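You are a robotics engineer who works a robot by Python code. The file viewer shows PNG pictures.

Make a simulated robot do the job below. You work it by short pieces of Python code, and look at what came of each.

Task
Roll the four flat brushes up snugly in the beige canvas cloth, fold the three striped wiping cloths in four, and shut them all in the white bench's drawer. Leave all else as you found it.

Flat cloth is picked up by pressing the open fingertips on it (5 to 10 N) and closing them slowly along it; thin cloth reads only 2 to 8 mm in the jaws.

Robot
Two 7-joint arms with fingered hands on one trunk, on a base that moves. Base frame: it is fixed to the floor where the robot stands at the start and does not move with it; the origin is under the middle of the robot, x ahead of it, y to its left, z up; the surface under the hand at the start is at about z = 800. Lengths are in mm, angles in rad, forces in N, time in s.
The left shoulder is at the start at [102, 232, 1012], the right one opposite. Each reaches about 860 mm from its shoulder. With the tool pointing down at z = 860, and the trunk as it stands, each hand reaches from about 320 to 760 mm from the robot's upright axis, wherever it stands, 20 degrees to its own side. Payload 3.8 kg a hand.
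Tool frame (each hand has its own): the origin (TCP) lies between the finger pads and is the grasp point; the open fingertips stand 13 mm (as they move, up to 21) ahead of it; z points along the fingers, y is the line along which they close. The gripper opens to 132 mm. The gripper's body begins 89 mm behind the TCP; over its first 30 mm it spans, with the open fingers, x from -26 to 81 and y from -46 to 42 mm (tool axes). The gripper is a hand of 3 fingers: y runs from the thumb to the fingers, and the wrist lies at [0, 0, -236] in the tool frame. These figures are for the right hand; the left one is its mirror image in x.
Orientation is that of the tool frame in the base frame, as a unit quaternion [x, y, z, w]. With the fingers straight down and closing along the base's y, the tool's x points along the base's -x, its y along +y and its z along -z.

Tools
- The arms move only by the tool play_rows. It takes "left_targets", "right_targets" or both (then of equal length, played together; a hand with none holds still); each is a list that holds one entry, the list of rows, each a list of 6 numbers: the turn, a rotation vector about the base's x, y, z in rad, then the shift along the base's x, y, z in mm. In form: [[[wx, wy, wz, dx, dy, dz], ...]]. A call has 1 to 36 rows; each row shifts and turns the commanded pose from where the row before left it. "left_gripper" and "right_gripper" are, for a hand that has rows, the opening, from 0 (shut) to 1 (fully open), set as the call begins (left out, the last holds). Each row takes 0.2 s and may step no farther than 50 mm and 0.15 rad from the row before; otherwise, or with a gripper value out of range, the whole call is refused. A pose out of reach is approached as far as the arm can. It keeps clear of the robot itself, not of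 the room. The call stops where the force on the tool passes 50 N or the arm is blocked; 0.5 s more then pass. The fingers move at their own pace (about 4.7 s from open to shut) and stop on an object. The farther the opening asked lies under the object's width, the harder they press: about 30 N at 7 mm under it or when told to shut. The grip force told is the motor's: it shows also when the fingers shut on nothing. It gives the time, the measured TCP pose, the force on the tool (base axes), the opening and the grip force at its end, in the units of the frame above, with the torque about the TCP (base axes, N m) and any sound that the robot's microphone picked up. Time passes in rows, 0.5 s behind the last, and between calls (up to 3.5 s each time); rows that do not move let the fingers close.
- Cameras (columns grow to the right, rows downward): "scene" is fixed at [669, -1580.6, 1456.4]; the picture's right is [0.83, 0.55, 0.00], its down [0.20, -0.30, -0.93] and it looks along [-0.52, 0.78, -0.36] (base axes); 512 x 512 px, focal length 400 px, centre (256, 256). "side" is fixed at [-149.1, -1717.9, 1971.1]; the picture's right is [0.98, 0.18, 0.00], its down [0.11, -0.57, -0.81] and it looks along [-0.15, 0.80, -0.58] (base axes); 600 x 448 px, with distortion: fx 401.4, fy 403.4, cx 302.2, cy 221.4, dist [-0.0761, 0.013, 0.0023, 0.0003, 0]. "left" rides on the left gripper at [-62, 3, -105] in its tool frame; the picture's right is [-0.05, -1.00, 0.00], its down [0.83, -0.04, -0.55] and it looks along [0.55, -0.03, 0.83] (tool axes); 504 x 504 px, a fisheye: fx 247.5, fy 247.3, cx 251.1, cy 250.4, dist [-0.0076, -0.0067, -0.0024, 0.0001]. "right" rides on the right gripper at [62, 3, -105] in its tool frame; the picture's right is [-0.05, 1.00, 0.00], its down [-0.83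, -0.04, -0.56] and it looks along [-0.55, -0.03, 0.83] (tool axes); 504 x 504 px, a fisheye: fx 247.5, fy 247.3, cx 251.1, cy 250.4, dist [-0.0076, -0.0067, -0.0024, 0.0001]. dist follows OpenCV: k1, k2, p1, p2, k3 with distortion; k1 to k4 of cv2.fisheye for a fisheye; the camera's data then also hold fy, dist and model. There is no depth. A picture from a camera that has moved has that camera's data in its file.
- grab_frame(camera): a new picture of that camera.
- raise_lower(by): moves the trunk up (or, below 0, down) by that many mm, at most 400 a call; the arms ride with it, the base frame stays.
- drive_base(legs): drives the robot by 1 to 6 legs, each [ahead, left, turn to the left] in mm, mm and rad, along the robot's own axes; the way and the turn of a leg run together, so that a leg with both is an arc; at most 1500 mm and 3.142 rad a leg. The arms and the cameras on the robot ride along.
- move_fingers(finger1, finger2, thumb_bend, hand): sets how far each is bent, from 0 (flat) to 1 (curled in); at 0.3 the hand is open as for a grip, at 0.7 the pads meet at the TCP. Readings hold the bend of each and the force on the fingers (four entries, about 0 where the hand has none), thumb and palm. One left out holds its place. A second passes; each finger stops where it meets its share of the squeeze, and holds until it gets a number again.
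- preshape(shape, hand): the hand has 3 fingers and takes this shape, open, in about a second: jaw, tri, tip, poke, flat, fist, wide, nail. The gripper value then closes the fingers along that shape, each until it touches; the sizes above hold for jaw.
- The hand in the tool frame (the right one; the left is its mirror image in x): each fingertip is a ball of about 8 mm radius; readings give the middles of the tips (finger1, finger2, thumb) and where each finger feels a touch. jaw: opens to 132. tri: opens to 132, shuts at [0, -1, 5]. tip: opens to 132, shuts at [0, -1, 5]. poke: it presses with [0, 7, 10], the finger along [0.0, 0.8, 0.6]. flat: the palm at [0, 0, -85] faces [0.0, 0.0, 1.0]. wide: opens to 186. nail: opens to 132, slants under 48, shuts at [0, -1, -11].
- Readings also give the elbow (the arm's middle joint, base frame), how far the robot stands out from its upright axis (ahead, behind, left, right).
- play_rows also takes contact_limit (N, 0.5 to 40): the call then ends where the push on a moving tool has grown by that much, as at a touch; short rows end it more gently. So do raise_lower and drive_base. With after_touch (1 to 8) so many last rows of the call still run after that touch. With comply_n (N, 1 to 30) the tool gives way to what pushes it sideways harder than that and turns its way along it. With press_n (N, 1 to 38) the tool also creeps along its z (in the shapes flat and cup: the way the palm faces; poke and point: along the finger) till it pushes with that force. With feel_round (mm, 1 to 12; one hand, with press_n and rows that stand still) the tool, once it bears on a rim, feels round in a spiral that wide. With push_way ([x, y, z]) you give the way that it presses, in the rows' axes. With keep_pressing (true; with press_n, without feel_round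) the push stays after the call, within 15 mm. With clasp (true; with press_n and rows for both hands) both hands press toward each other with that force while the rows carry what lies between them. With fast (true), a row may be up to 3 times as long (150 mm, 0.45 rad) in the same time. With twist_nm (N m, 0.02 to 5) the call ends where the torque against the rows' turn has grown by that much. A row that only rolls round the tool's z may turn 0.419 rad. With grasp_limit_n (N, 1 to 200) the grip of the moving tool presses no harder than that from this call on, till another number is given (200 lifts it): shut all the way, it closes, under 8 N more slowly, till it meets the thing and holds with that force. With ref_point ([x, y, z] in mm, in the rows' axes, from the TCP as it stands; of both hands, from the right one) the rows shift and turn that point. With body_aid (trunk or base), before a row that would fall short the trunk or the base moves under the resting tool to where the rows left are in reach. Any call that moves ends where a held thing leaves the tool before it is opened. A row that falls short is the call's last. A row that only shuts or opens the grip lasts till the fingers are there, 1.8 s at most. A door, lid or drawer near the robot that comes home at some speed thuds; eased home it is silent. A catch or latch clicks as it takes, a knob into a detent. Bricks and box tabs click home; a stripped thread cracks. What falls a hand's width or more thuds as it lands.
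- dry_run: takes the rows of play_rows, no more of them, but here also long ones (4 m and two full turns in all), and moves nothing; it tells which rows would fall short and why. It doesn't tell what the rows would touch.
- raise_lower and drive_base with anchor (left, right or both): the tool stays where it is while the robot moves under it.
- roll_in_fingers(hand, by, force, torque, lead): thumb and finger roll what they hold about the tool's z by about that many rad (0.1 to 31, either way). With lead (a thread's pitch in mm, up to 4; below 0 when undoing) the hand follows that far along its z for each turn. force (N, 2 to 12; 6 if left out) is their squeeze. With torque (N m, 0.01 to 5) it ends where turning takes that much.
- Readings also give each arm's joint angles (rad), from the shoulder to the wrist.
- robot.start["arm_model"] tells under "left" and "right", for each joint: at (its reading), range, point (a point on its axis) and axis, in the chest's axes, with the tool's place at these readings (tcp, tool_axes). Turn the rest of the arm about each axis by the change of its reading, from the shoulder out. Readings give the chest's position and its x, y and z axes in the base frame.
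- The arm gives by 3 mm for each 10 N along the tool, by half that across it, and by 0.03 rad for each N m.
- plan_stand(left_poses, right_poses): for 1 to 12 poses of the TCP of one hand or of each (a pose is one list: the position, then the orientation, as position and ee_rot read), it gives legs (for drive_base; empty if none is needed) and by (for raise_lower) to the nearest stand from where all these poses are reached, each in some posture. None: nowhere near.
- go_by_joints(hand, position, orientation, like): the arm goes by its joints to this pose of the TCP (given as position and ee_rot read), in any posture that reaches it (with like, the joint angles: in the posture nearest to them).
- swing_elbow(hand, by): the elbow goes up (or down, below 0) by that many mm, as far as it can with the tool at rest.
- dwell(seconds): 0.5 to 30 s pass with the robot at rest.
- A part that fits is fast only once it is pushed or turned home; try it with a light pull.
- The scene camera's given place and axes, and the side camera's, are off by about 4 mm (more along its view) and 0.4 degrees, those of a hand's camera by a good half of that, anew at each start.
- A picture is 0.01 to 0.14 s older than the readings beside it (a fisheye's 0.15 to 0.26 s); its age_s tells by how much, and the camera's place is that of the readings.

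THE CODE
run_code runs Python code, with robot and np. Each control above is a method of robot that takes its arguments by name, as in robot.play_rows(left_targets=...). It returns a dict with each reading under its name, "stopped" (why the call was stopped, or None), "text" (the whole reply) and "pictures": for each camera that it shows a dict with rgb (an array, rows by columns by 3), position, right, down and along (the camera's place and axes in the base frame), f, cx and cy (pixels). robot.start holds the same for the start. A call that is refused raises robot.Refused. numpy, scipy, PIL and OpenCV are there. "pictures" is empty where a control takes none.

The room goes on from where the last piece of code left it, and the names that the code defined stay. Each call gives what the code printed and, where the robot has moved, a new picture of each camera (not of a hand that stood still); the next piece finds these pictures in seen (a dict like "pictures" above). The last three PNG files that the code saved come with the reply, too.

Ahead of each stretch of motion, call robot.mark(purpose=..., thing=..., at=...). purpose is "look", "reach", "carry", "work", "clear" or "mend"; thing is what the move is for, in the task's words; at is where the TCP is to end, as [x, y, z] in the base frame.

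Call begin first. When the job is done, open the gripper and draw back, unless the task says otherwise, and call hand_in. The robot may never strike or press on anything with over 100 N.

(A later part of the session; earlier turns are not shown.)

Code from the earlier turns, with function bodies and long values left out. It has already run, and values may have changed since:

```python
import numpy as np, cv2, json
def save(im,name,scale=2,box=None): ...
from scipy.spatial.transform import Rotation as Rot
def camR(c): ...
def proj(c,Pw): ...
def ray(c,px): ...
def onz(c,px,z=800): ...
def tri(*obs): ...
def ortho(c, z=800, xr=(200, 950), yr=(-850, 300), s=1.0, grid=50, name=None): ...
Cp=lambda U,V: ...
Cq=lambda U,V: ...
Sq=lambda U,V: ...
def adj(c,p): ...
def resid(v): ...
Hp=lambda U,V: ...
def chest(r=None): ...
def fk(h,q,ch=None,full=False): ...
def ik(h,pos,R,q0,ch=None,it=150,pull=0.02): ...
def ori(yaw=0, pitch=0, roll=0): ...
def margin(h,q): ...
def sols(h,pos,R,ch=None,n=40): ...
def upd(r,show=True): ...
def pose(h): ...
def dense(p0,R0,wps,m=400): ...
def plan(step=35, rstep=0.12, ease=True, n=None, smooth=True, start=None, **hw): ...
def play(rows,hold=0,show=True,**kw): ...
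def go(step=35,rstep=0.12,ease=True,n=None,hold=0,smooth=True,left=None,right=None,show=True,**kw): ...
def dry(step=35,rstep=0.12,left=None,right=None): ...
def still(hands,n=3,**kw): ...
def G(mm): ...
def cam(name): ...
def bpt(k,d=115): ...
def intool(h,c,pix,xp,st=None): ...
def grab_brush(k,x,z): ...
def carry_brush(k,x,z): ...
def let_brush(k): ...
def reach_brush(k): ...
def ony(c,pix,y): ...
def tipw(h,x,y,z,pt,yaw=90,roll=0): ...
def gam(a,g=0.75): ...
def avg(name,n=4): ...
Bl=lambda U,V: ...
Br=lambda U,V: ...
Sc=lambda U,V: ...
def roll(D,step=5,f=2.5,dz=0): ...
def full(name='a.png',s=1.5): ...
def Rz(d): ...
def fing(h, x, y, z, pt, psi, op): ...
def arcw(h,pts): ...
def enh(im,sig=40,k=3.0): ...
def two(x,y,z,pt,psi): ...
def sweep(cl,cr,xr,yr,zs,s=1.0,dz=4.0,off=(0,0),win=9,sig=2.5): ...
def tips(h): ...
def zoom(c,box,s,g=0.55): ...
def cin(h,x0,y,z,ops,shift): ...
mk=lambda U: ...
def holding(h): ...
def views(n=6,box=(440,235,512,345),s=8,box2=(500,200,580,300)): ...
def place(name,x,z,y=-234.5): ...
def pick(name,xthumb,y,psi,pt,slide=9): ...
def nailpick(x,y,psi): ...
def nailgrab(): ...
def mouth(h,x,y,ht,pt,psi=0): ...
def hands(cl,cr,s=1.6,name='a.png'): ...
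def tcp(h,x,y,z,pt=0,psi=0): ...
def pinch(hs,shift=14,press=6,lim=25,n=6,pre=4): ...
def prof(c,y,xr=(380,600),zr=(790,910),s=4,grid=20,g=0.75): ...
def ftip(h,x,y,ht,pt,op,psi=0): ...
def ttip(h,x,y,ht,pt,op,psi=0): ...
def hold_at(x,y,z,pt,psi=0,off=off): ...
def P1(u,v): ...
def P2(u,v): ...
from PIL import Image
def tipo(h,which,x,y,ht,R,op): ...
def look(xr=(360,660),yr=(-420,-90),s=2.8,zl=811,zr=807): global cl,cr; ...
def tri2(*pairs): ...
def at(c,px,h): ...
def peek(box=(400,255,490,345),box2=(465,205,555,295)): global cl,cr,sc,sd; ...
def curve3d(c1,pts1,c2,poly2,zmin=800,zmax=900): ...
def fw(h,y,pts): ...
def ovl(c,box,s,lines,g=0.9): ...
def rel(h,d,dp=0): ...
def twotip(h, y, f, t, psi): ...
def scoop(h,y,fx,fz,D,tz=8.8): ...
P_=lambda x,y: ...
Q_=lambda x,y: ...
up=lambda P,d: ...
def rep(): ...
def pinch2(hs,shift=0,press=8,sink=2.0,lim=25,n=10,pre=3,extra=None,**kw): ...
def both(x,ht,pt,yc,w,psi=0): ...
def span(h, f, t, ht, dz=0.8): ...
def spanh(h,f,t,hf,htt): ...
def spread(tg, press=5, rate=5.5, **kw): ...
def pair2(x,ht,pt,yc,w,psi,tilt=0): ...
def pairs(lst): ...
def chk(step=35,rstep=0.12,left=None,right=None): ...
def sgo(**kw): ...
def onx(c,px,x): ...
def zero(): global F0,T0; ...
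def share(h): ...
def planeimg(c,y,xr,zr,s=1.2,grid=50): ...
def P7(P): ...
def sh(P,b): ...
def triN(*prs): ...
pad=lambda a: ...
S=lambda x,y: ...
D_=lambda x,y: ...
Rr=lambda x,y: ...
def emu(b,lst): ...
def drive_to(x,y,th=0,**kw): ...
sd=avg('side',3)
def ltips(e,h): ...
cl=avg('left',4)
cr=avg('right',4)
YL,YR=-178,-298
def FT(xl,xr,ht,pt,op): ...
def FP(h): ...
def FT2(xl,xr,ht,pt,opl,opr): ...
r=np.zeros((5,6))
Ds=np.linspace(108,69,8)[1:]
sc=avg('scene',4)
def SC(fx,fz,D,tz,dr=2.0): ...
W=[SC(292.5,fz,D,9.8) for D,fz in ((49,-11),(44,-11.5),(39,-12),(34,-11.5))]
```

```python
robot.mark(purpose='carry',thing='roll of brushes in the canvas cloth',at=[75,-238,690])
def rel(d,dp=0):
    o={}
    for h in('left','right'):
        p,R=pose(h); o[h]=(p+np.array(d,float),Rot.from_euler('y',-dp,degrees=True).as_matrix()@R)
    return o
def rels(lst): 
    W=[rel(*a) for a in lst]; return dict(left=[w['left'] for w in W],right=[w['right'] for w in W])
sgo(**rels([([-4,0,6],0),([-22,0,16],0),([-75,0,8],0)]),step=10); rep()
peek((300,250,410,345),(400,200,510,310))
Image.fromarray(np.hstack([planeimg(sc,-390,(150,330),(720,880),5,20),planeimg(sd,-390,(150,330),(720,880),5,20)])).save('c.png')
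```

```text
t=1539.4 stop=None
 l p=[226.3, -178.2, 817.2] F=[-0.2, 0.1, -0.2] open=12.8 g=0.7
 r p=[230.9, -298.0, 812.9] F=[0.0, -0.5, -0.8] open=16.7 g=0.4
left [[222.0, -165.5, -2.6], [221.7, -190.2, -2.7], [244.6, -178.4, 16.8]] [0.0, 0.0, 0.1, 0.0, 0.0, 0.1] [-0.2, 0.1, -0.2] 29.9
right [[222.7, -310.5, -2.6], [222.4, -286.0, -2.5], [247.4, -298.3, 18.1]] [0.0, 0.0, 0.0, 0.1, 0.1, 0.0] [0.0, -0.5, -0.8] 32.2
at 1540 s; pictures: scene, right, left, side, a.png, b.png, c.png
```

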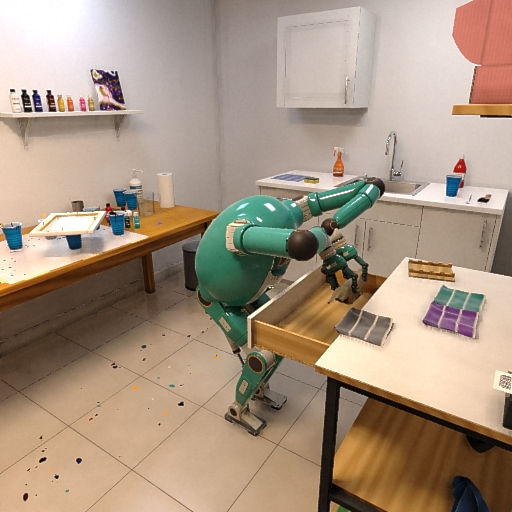

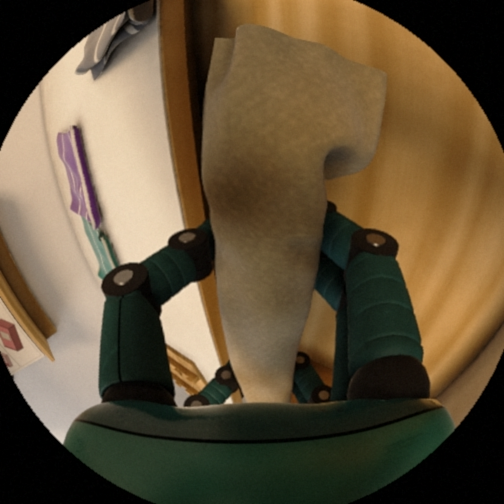

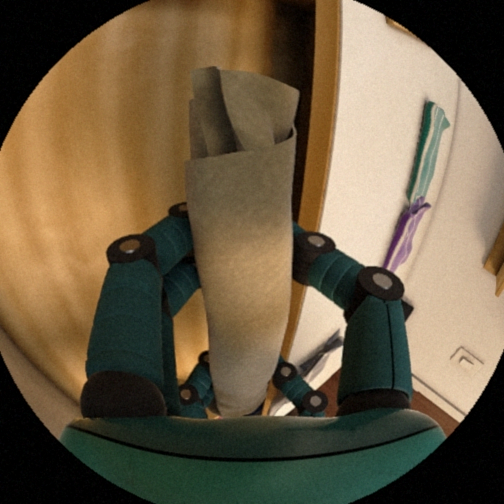

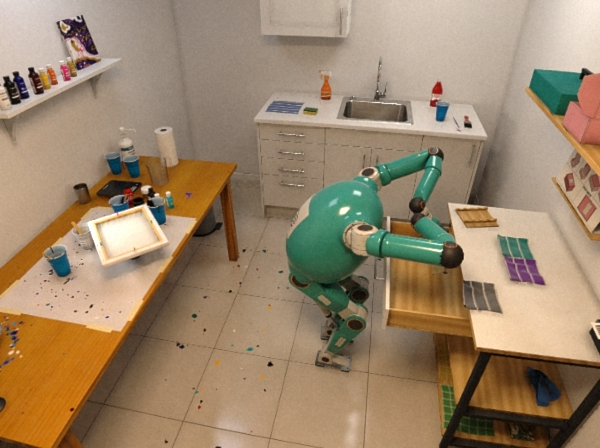

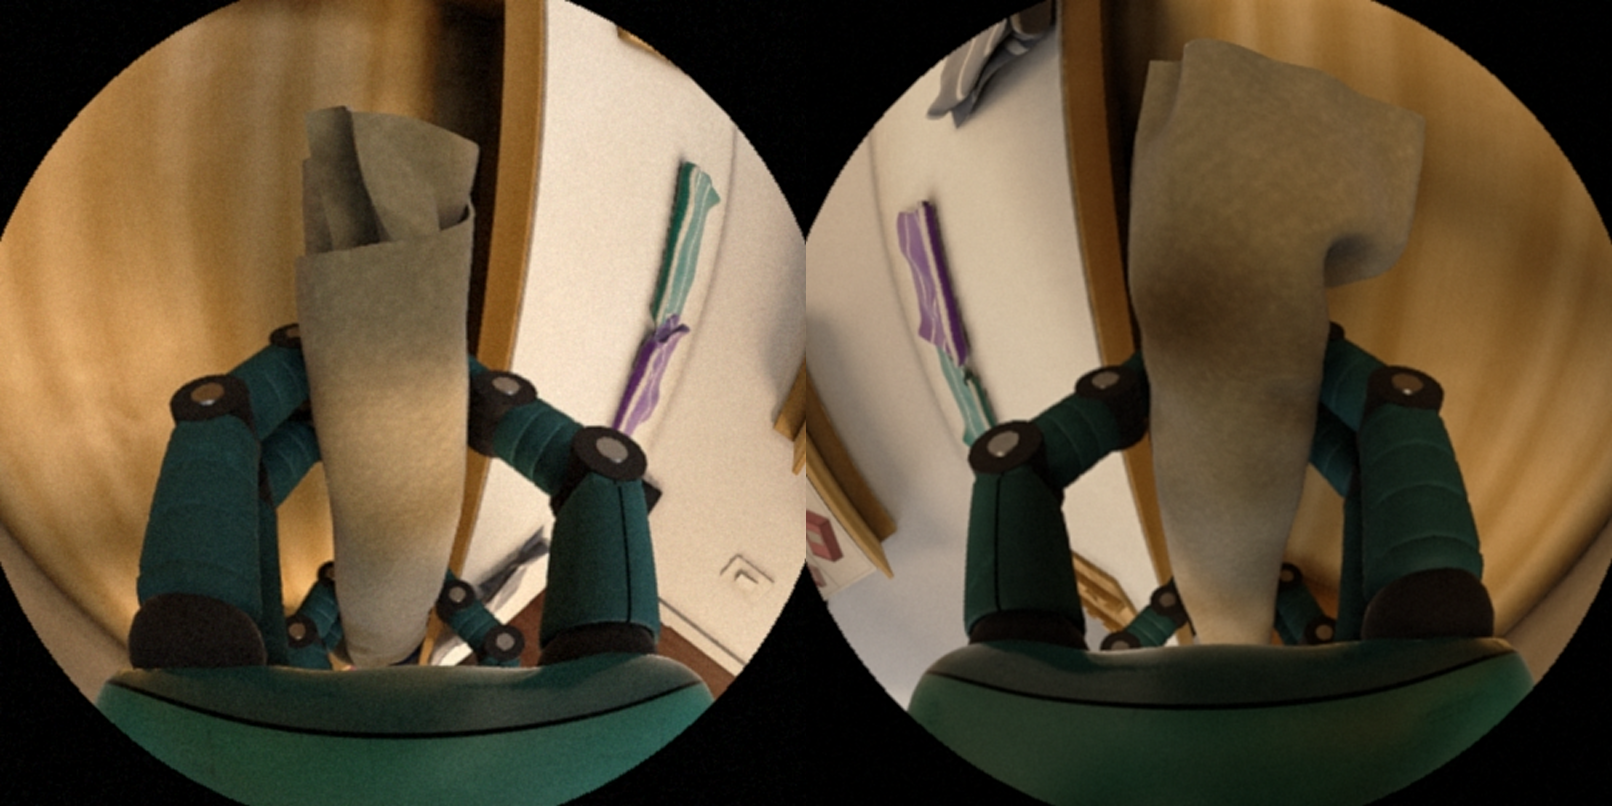

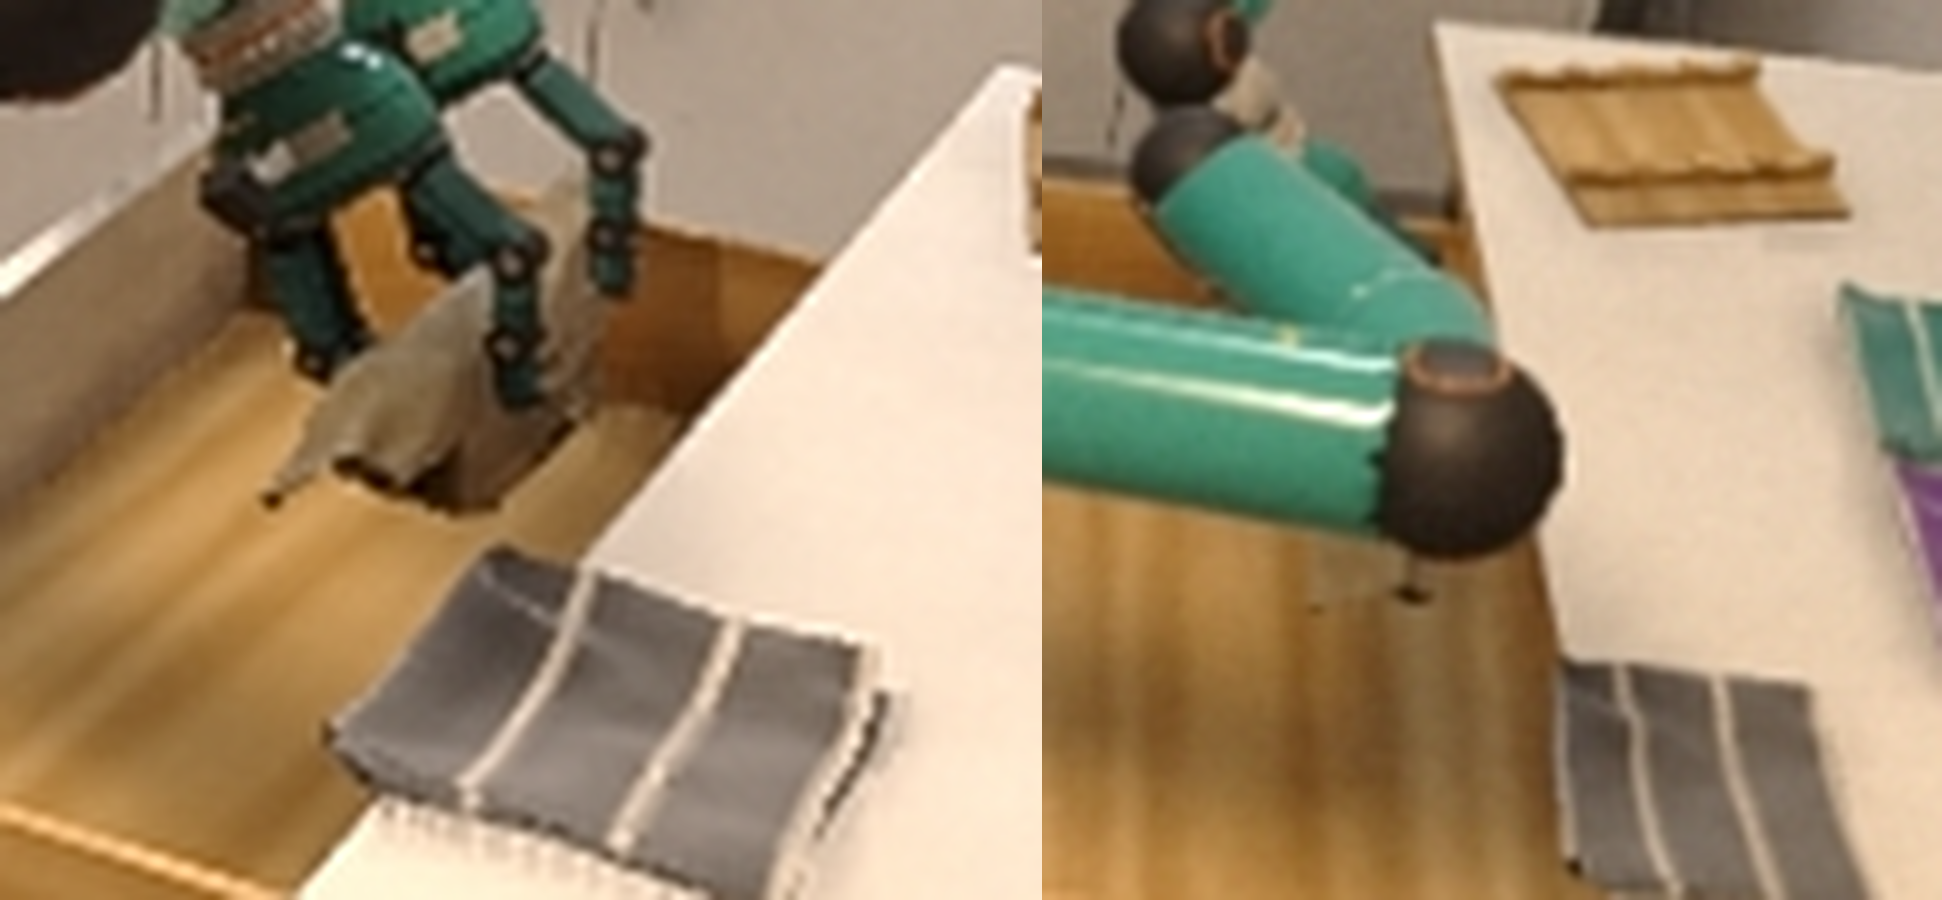

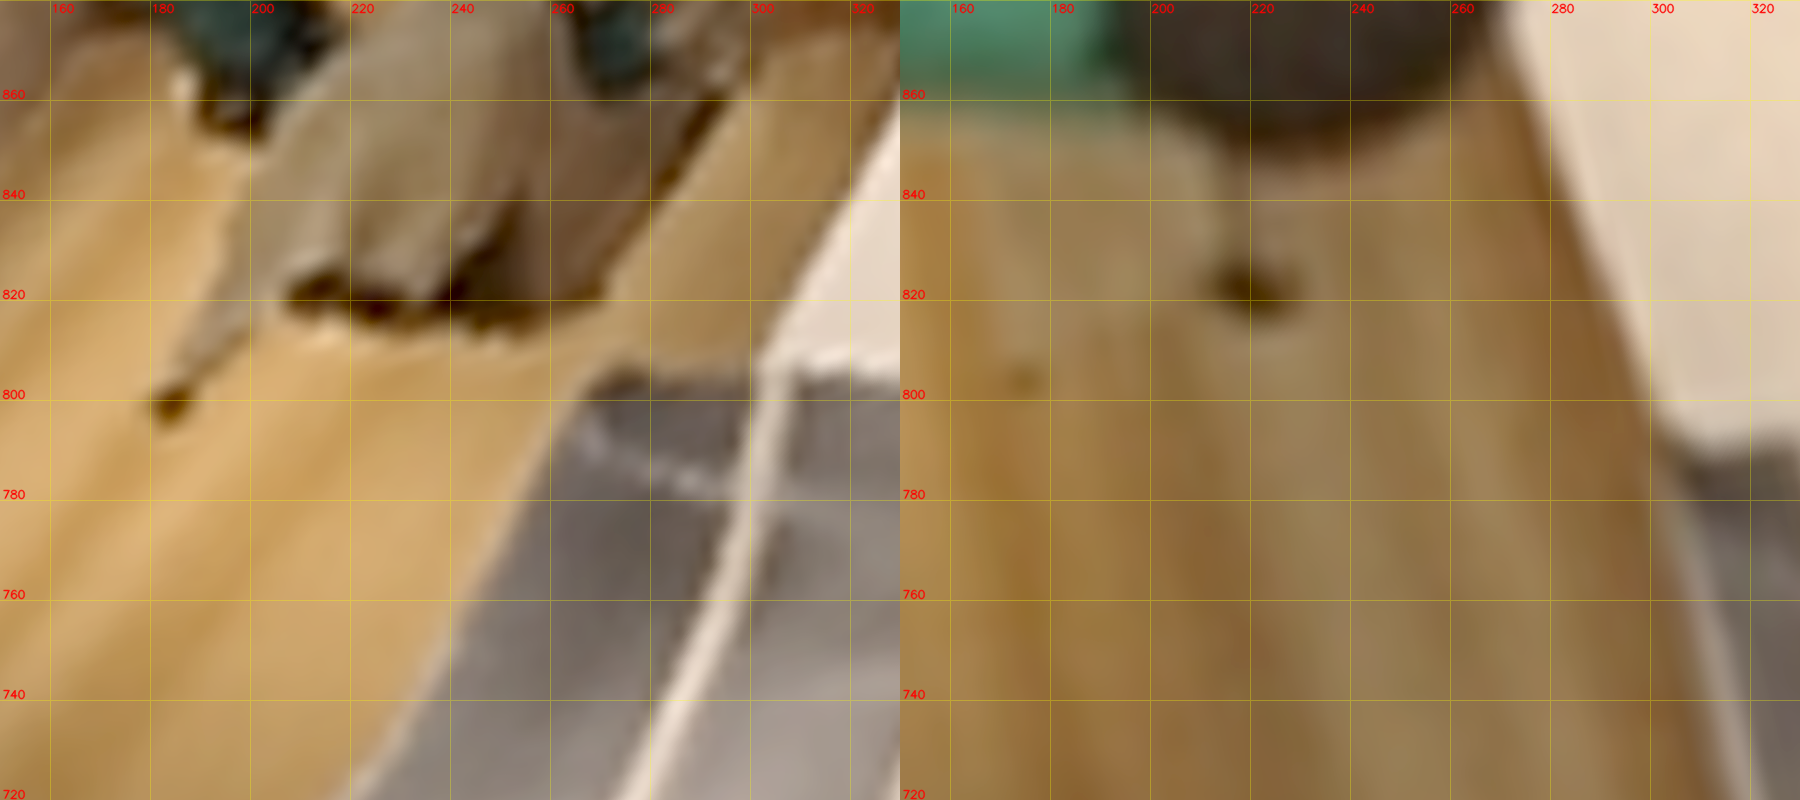

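```python
def RP(lst): return dict(left=[mouth('left',x,YL,ht,pt) for x,ht,pt in lst],right=[mouth('right',x,YR,ht,pt+0.6) for x,ht,pt in lst])
Wd=[(212,-55,30),(178,-86,20),(130,-102,6),(85,-110,-8)]
print(chk(**RP(Wd+[(58,-118,-16),(58,-124,-16)])))
sgo(**RP(Wd),step=13,rstep=0.06); rep()
peek((270,260,380,355),(390,220,490,320))
```

```text
True
t=1543.7 stop=None
 l p=[82.7, -177.9, 701.7] F=[-0.3, -0.6, 0.2] open=12.8 g=0.7
 r p=[85.8, -298.1, 697.7] F=[0.2, -0.3, -0.8] open=16.8 g=0.6
left [[71.2, -165.1, -108.9], [70.9, -189.8, -108.9], [100.8, -178.1, -111.5]] [0.0, 0.0, 0.0, 0.0, 0.1, 0.0] [-0.3, -0.6, 0.2] 29.9
right [[71.1, -310.7, -108.3], [70.8, -286.2, -108.1], [103.1, -298.3, -111.0]] [0.1, 0.0, 0.0, 0.0, 0.0, 0.1] [0.2, -0.3, -0.8] 32.2
at 1544 s; pictures: scene, right, left, side, a.png, b.png
```

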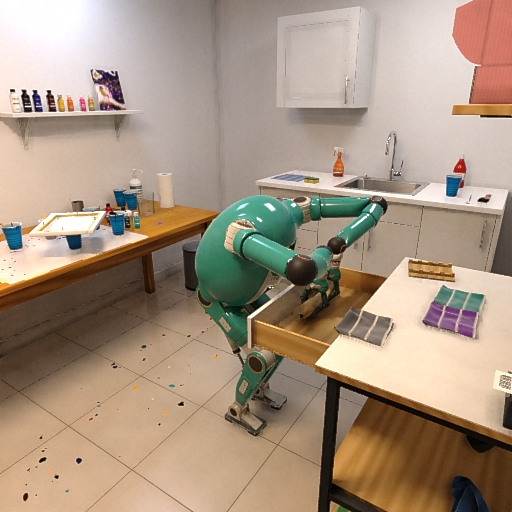

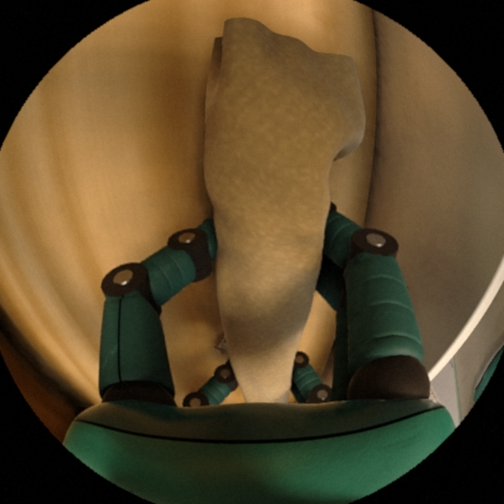

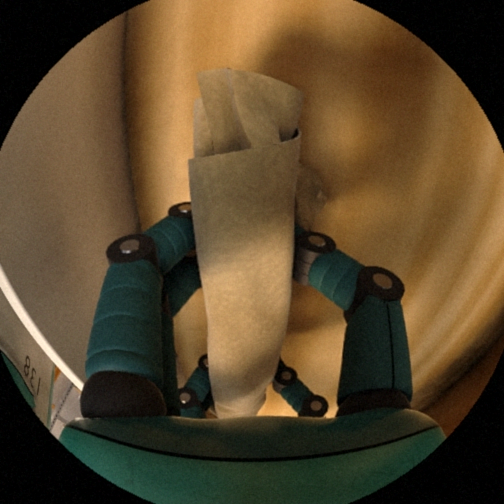

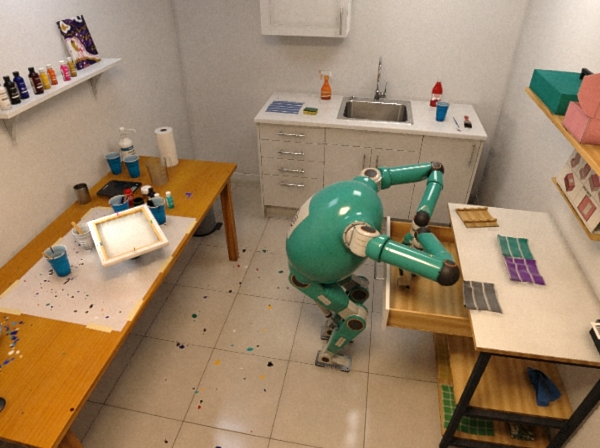

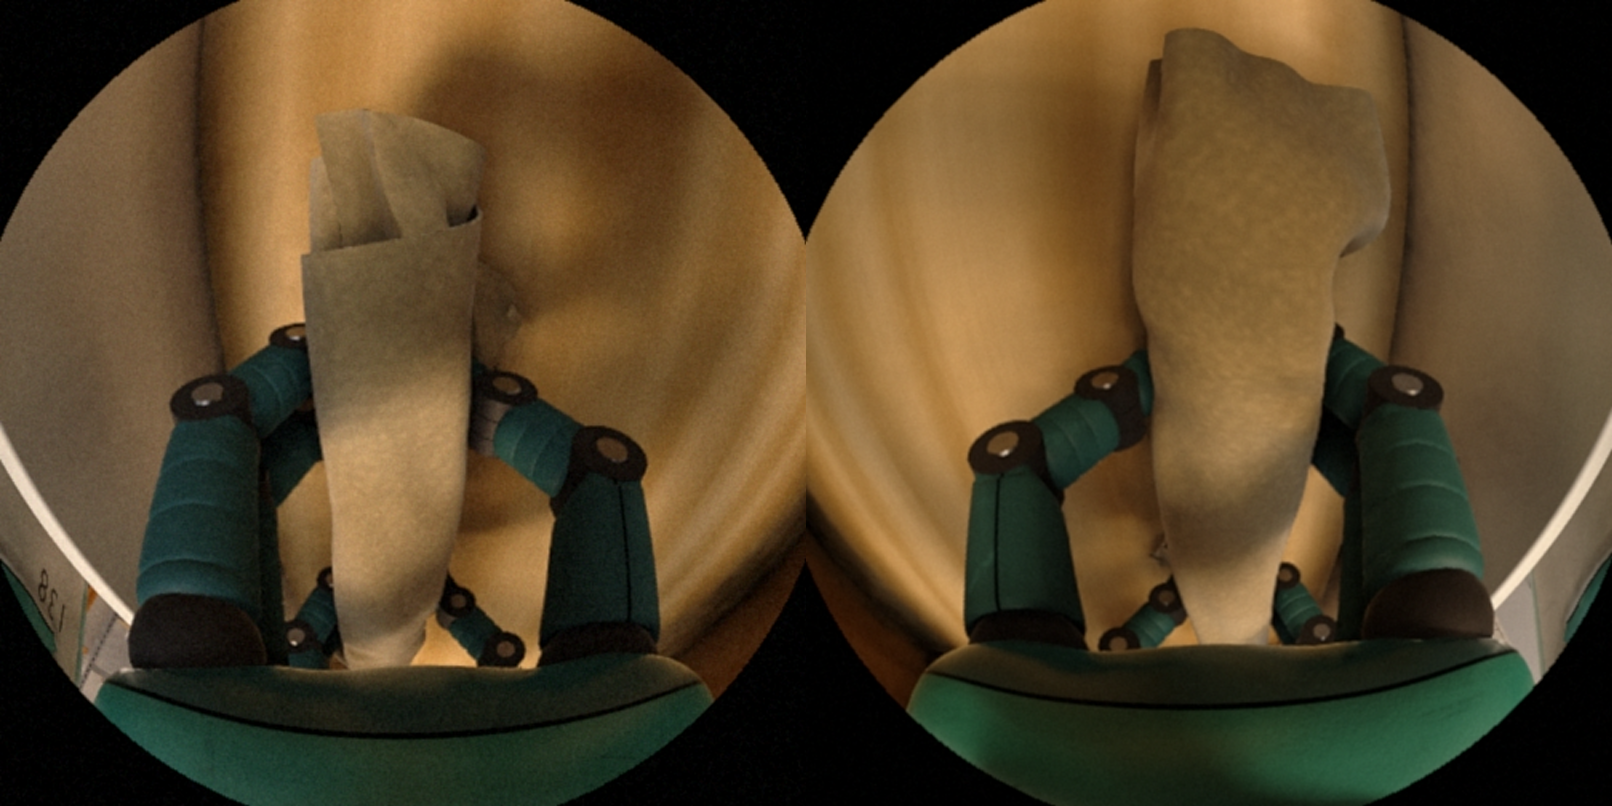

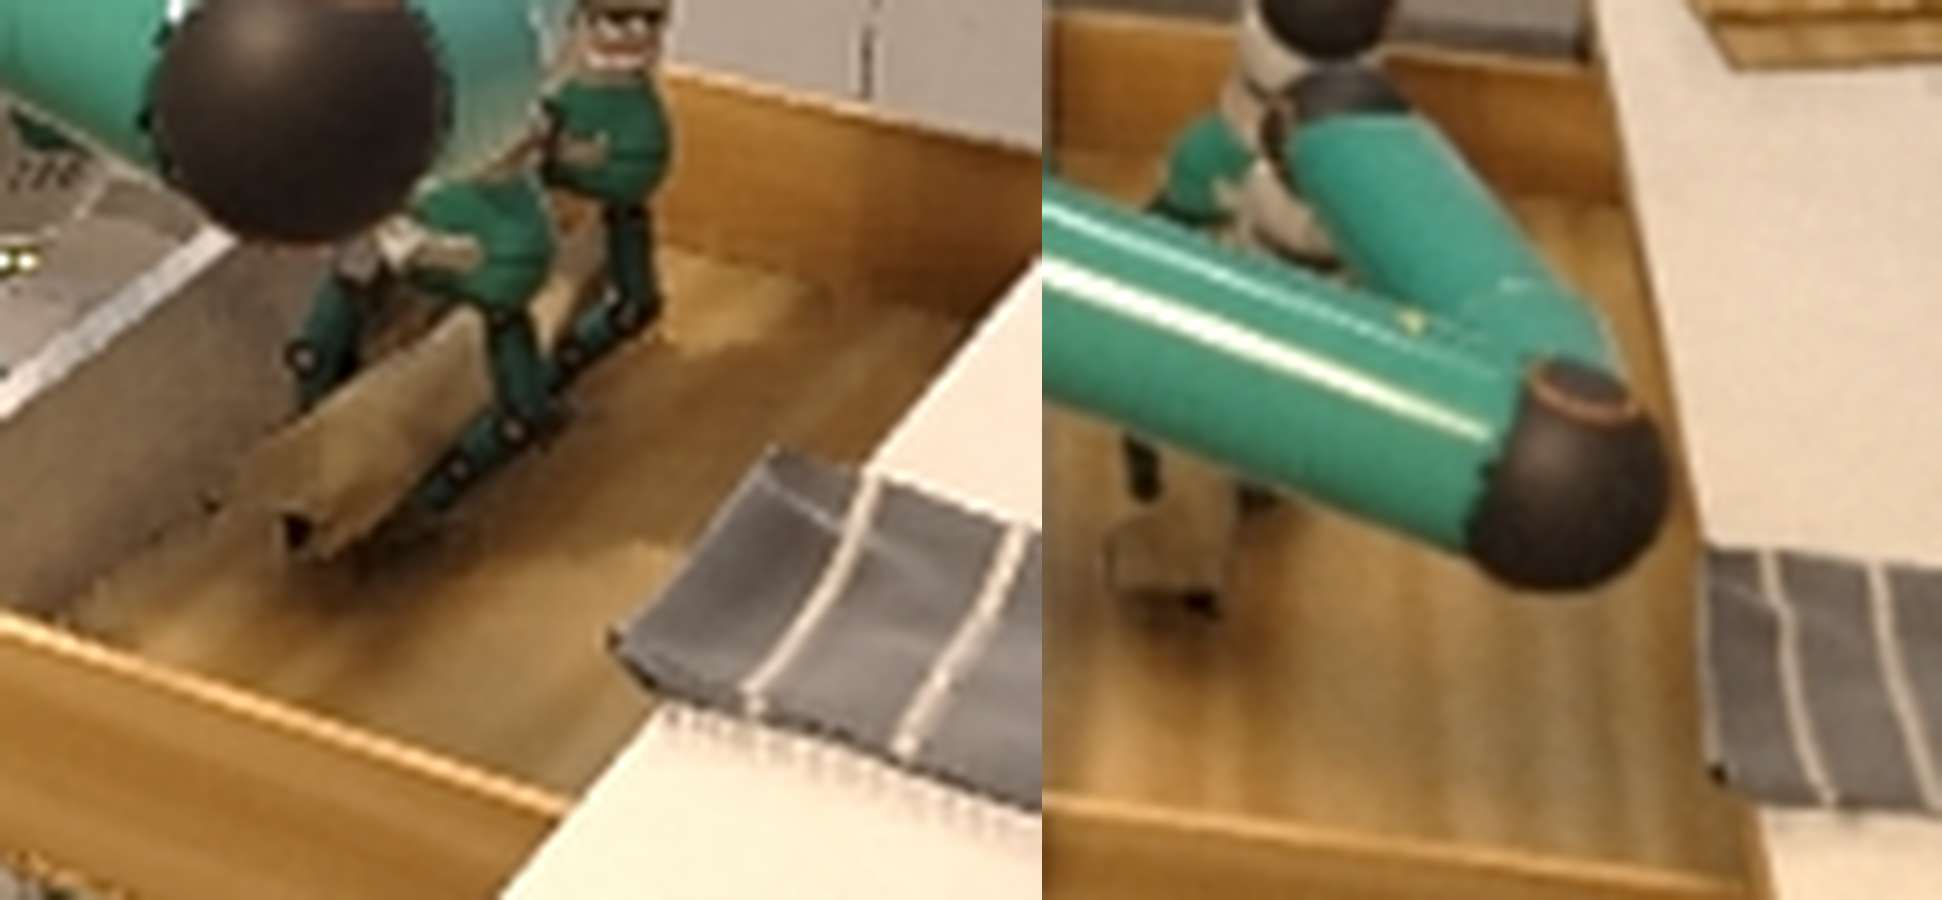

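```python
look((-40,200),(-440,-60),2.6,674,670)
print(cl['position'],cr['position'])
for px in ((125,60),(127,120),(135,200)): print('L foot',onz(cl,px,674).round(1),onz(cl,px,668).round(1))
for px in ((376,60),(376,120),(370,200)): print('R foot',onz(cr,px,670).round(1),onz(cr,px,664).round(1))
print('L top',onz(cl,(30,335),780).round(1),onz(cl,(75,385),780).round(1),'R top',onz(cr,(480,305),776).round(1),onz(cr,(440,362),776).round(1))
```

```text
[  94.2 -115.6  806.6] [  95.9 -360.1  801.3]
L foot [ -1.6 -80.5 674. ] [ -5.9 -78.9 668. ]
L foot [-4.000e-01 -1.204e+02  6.740e+02] [  -4.6 -120.6  668. ]
L foot [-6.000e-01 -1.745e+02  6.740e+02] [  -4.9 -177.2  668. ]
R foot [   4.3 -393.6  670. ] [ 1.000e-01 -3.951e+02  6.640e+02]
R foot [   3.9 -354.7  670. ] [-3.000e-01 -3.544e+02  6.640e+02]
R foot [   1.9 -301.2  670. ] [  -2.4 -298.5  664. ]
L top [  -9.6 -194.9  780. ] [  -5.9 -240.2  780. ] R top [  17.5 -310.6  776. ] [  15.8 -275.2  776. ]
at 1544 s; pictures: a.png, c.png
```

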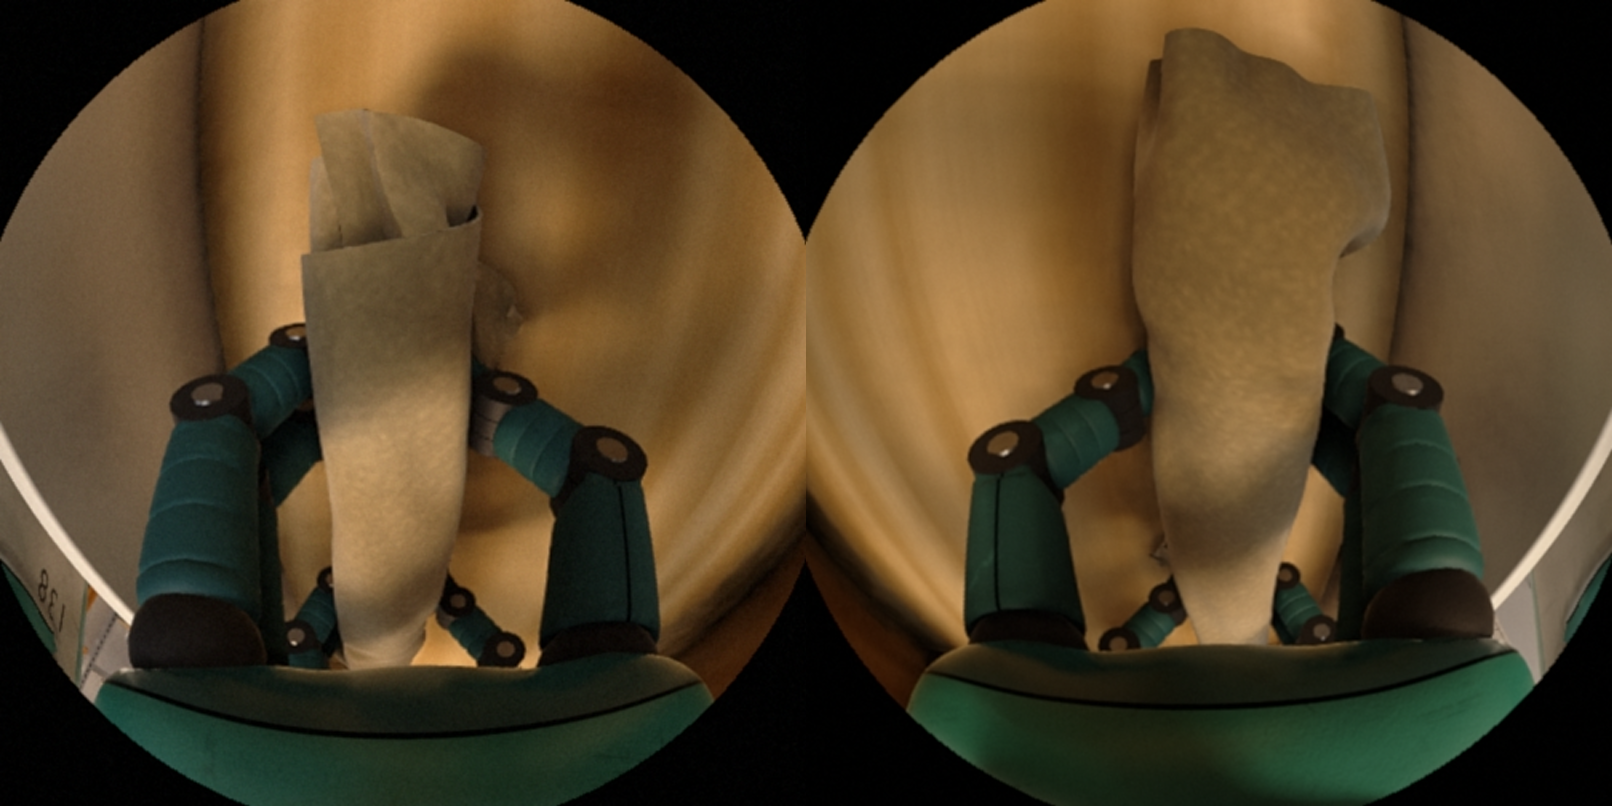

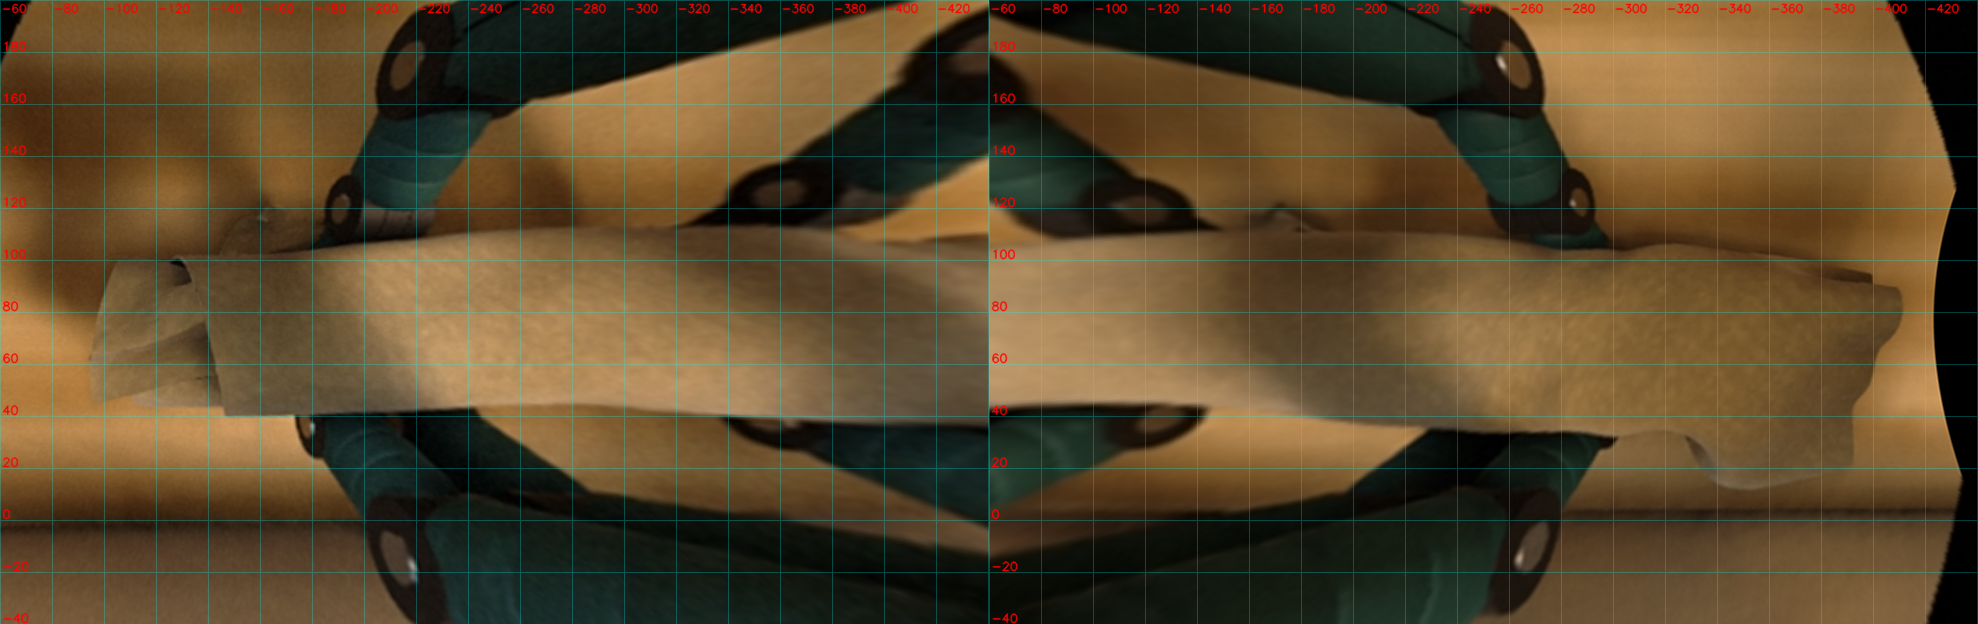

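```python
p,R=pose('left')
def tool_pt(px,xt):
    o=R.T@(np.array(cl['position'])-p); d=R.T@ray(cl,px); return (o+d*(xt-o[0])/d[0]).round(1)
for name,op,pxs in (('op13',13,[(207,393),(290,334)]),('op40',40,[(157,401),(251,338)]),('op90',90,[(122,412),(187,343)])):
    print(name,'finger PIP,DIP',[tool_pt((x/1.6,y/1.6),-22).tolist() for x,y in pxs])
for name,pxs in (('op13',[(612,450),(507,385)]),('op40',[(645,458),(545,390)]),('op90',[(676,470),(604,394)])):
    print(name,'thumb PIP,DIP',[tool_pt((x/1.6,y/1.6),-10).tolist() for x,y in pxs])
print('knuckle outer edge op13',tool_pt((170/1.6,398/1.6),-22))
```

```text
op13 finger PIP,DIP [[-22.0, 40.2, -44.6], [-22.0, 29.6, -16.3]]
op40 finger PIP,DIP [[-22.0, 50.6, -48.2], [-22.0, 39.3, -18.9]]
op90 finger PIP,DIP [[-22.0, 57.3, -52.7], [-22.0, 56.7, -21.9]]
op13 thumb PIP,DIP [[-10.0, -48.0, -43.2], [-10.0, -27.5, -16.5]]
op40 thumb PIP,DIP [[-10.0, -56.4, -46.2], [-10.0, -38.2, -18.0]]
op90 thumb PIP,DIP [[-10.0, -64.0, -50.8], [-10.0, -57.2, -18.4]]
knuckle outer edge op13 [-22.   48.  -46.9]
at 1544 s; pictures: none, as the robot has not moved
```

```python
sgo(**RP([(50,-116,-15)]),step=9,rstep=0.05); zero()
go(**RP([(48,-128,-15)]),step=2.5,ease=False,contact_limit=2.5); rep()
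look((-40,200),(-440,-60),2.6,690,686)
sc=avg('scene',4); Image.fromarray(zoom(sc,(265,260,365,345),12,0.8)).save('b.png')
```

```text
t=1545.2 stop=None
 l p=[48.9, -177.7, 695.9] F=[-0.1, 0.2, 0.5] open=12.8 g=0.7
 r p=[51.0, -297.5, 691.2] F=[0.5, -0.6, -0.8] open=16.8 g=1.1
t=1547.3 stop=stopped in row 6 (left hand): the force on the tool changed by as much as was asked; the commanded pose now lies on the row's line, as far along as the tool got
 l p=[46.6, -178.7, 685.3] F=[-0.2, -0.1, 1.3] open=12.9 g=0.6
 r p=[50.1, -298.3, 681.5] F=[0.4, -0.6, 0.2] open=16.8 g=0.2
left [[34.7, -166.0, -123.5], [34.4, -190.7, -123.5], [63.8, -178.9, -129.7]] [0.0, 0.0, 0.0, 0.0, 0.0, 0.1] [-0.2, -0.1, 1.3] 29.9
right [[35.1, -310.9, -122.7], [34.8, -286.4, -122.5], [66.9, -298.9, -129.3]] [0.1, 0.0, 0.1, 0.0, 0.8, 0.1] [0.4, -0.6, 0.2] 32.6
at 1547 s; pictures: scene, right, left, side, a.png, c.png, b.png
```

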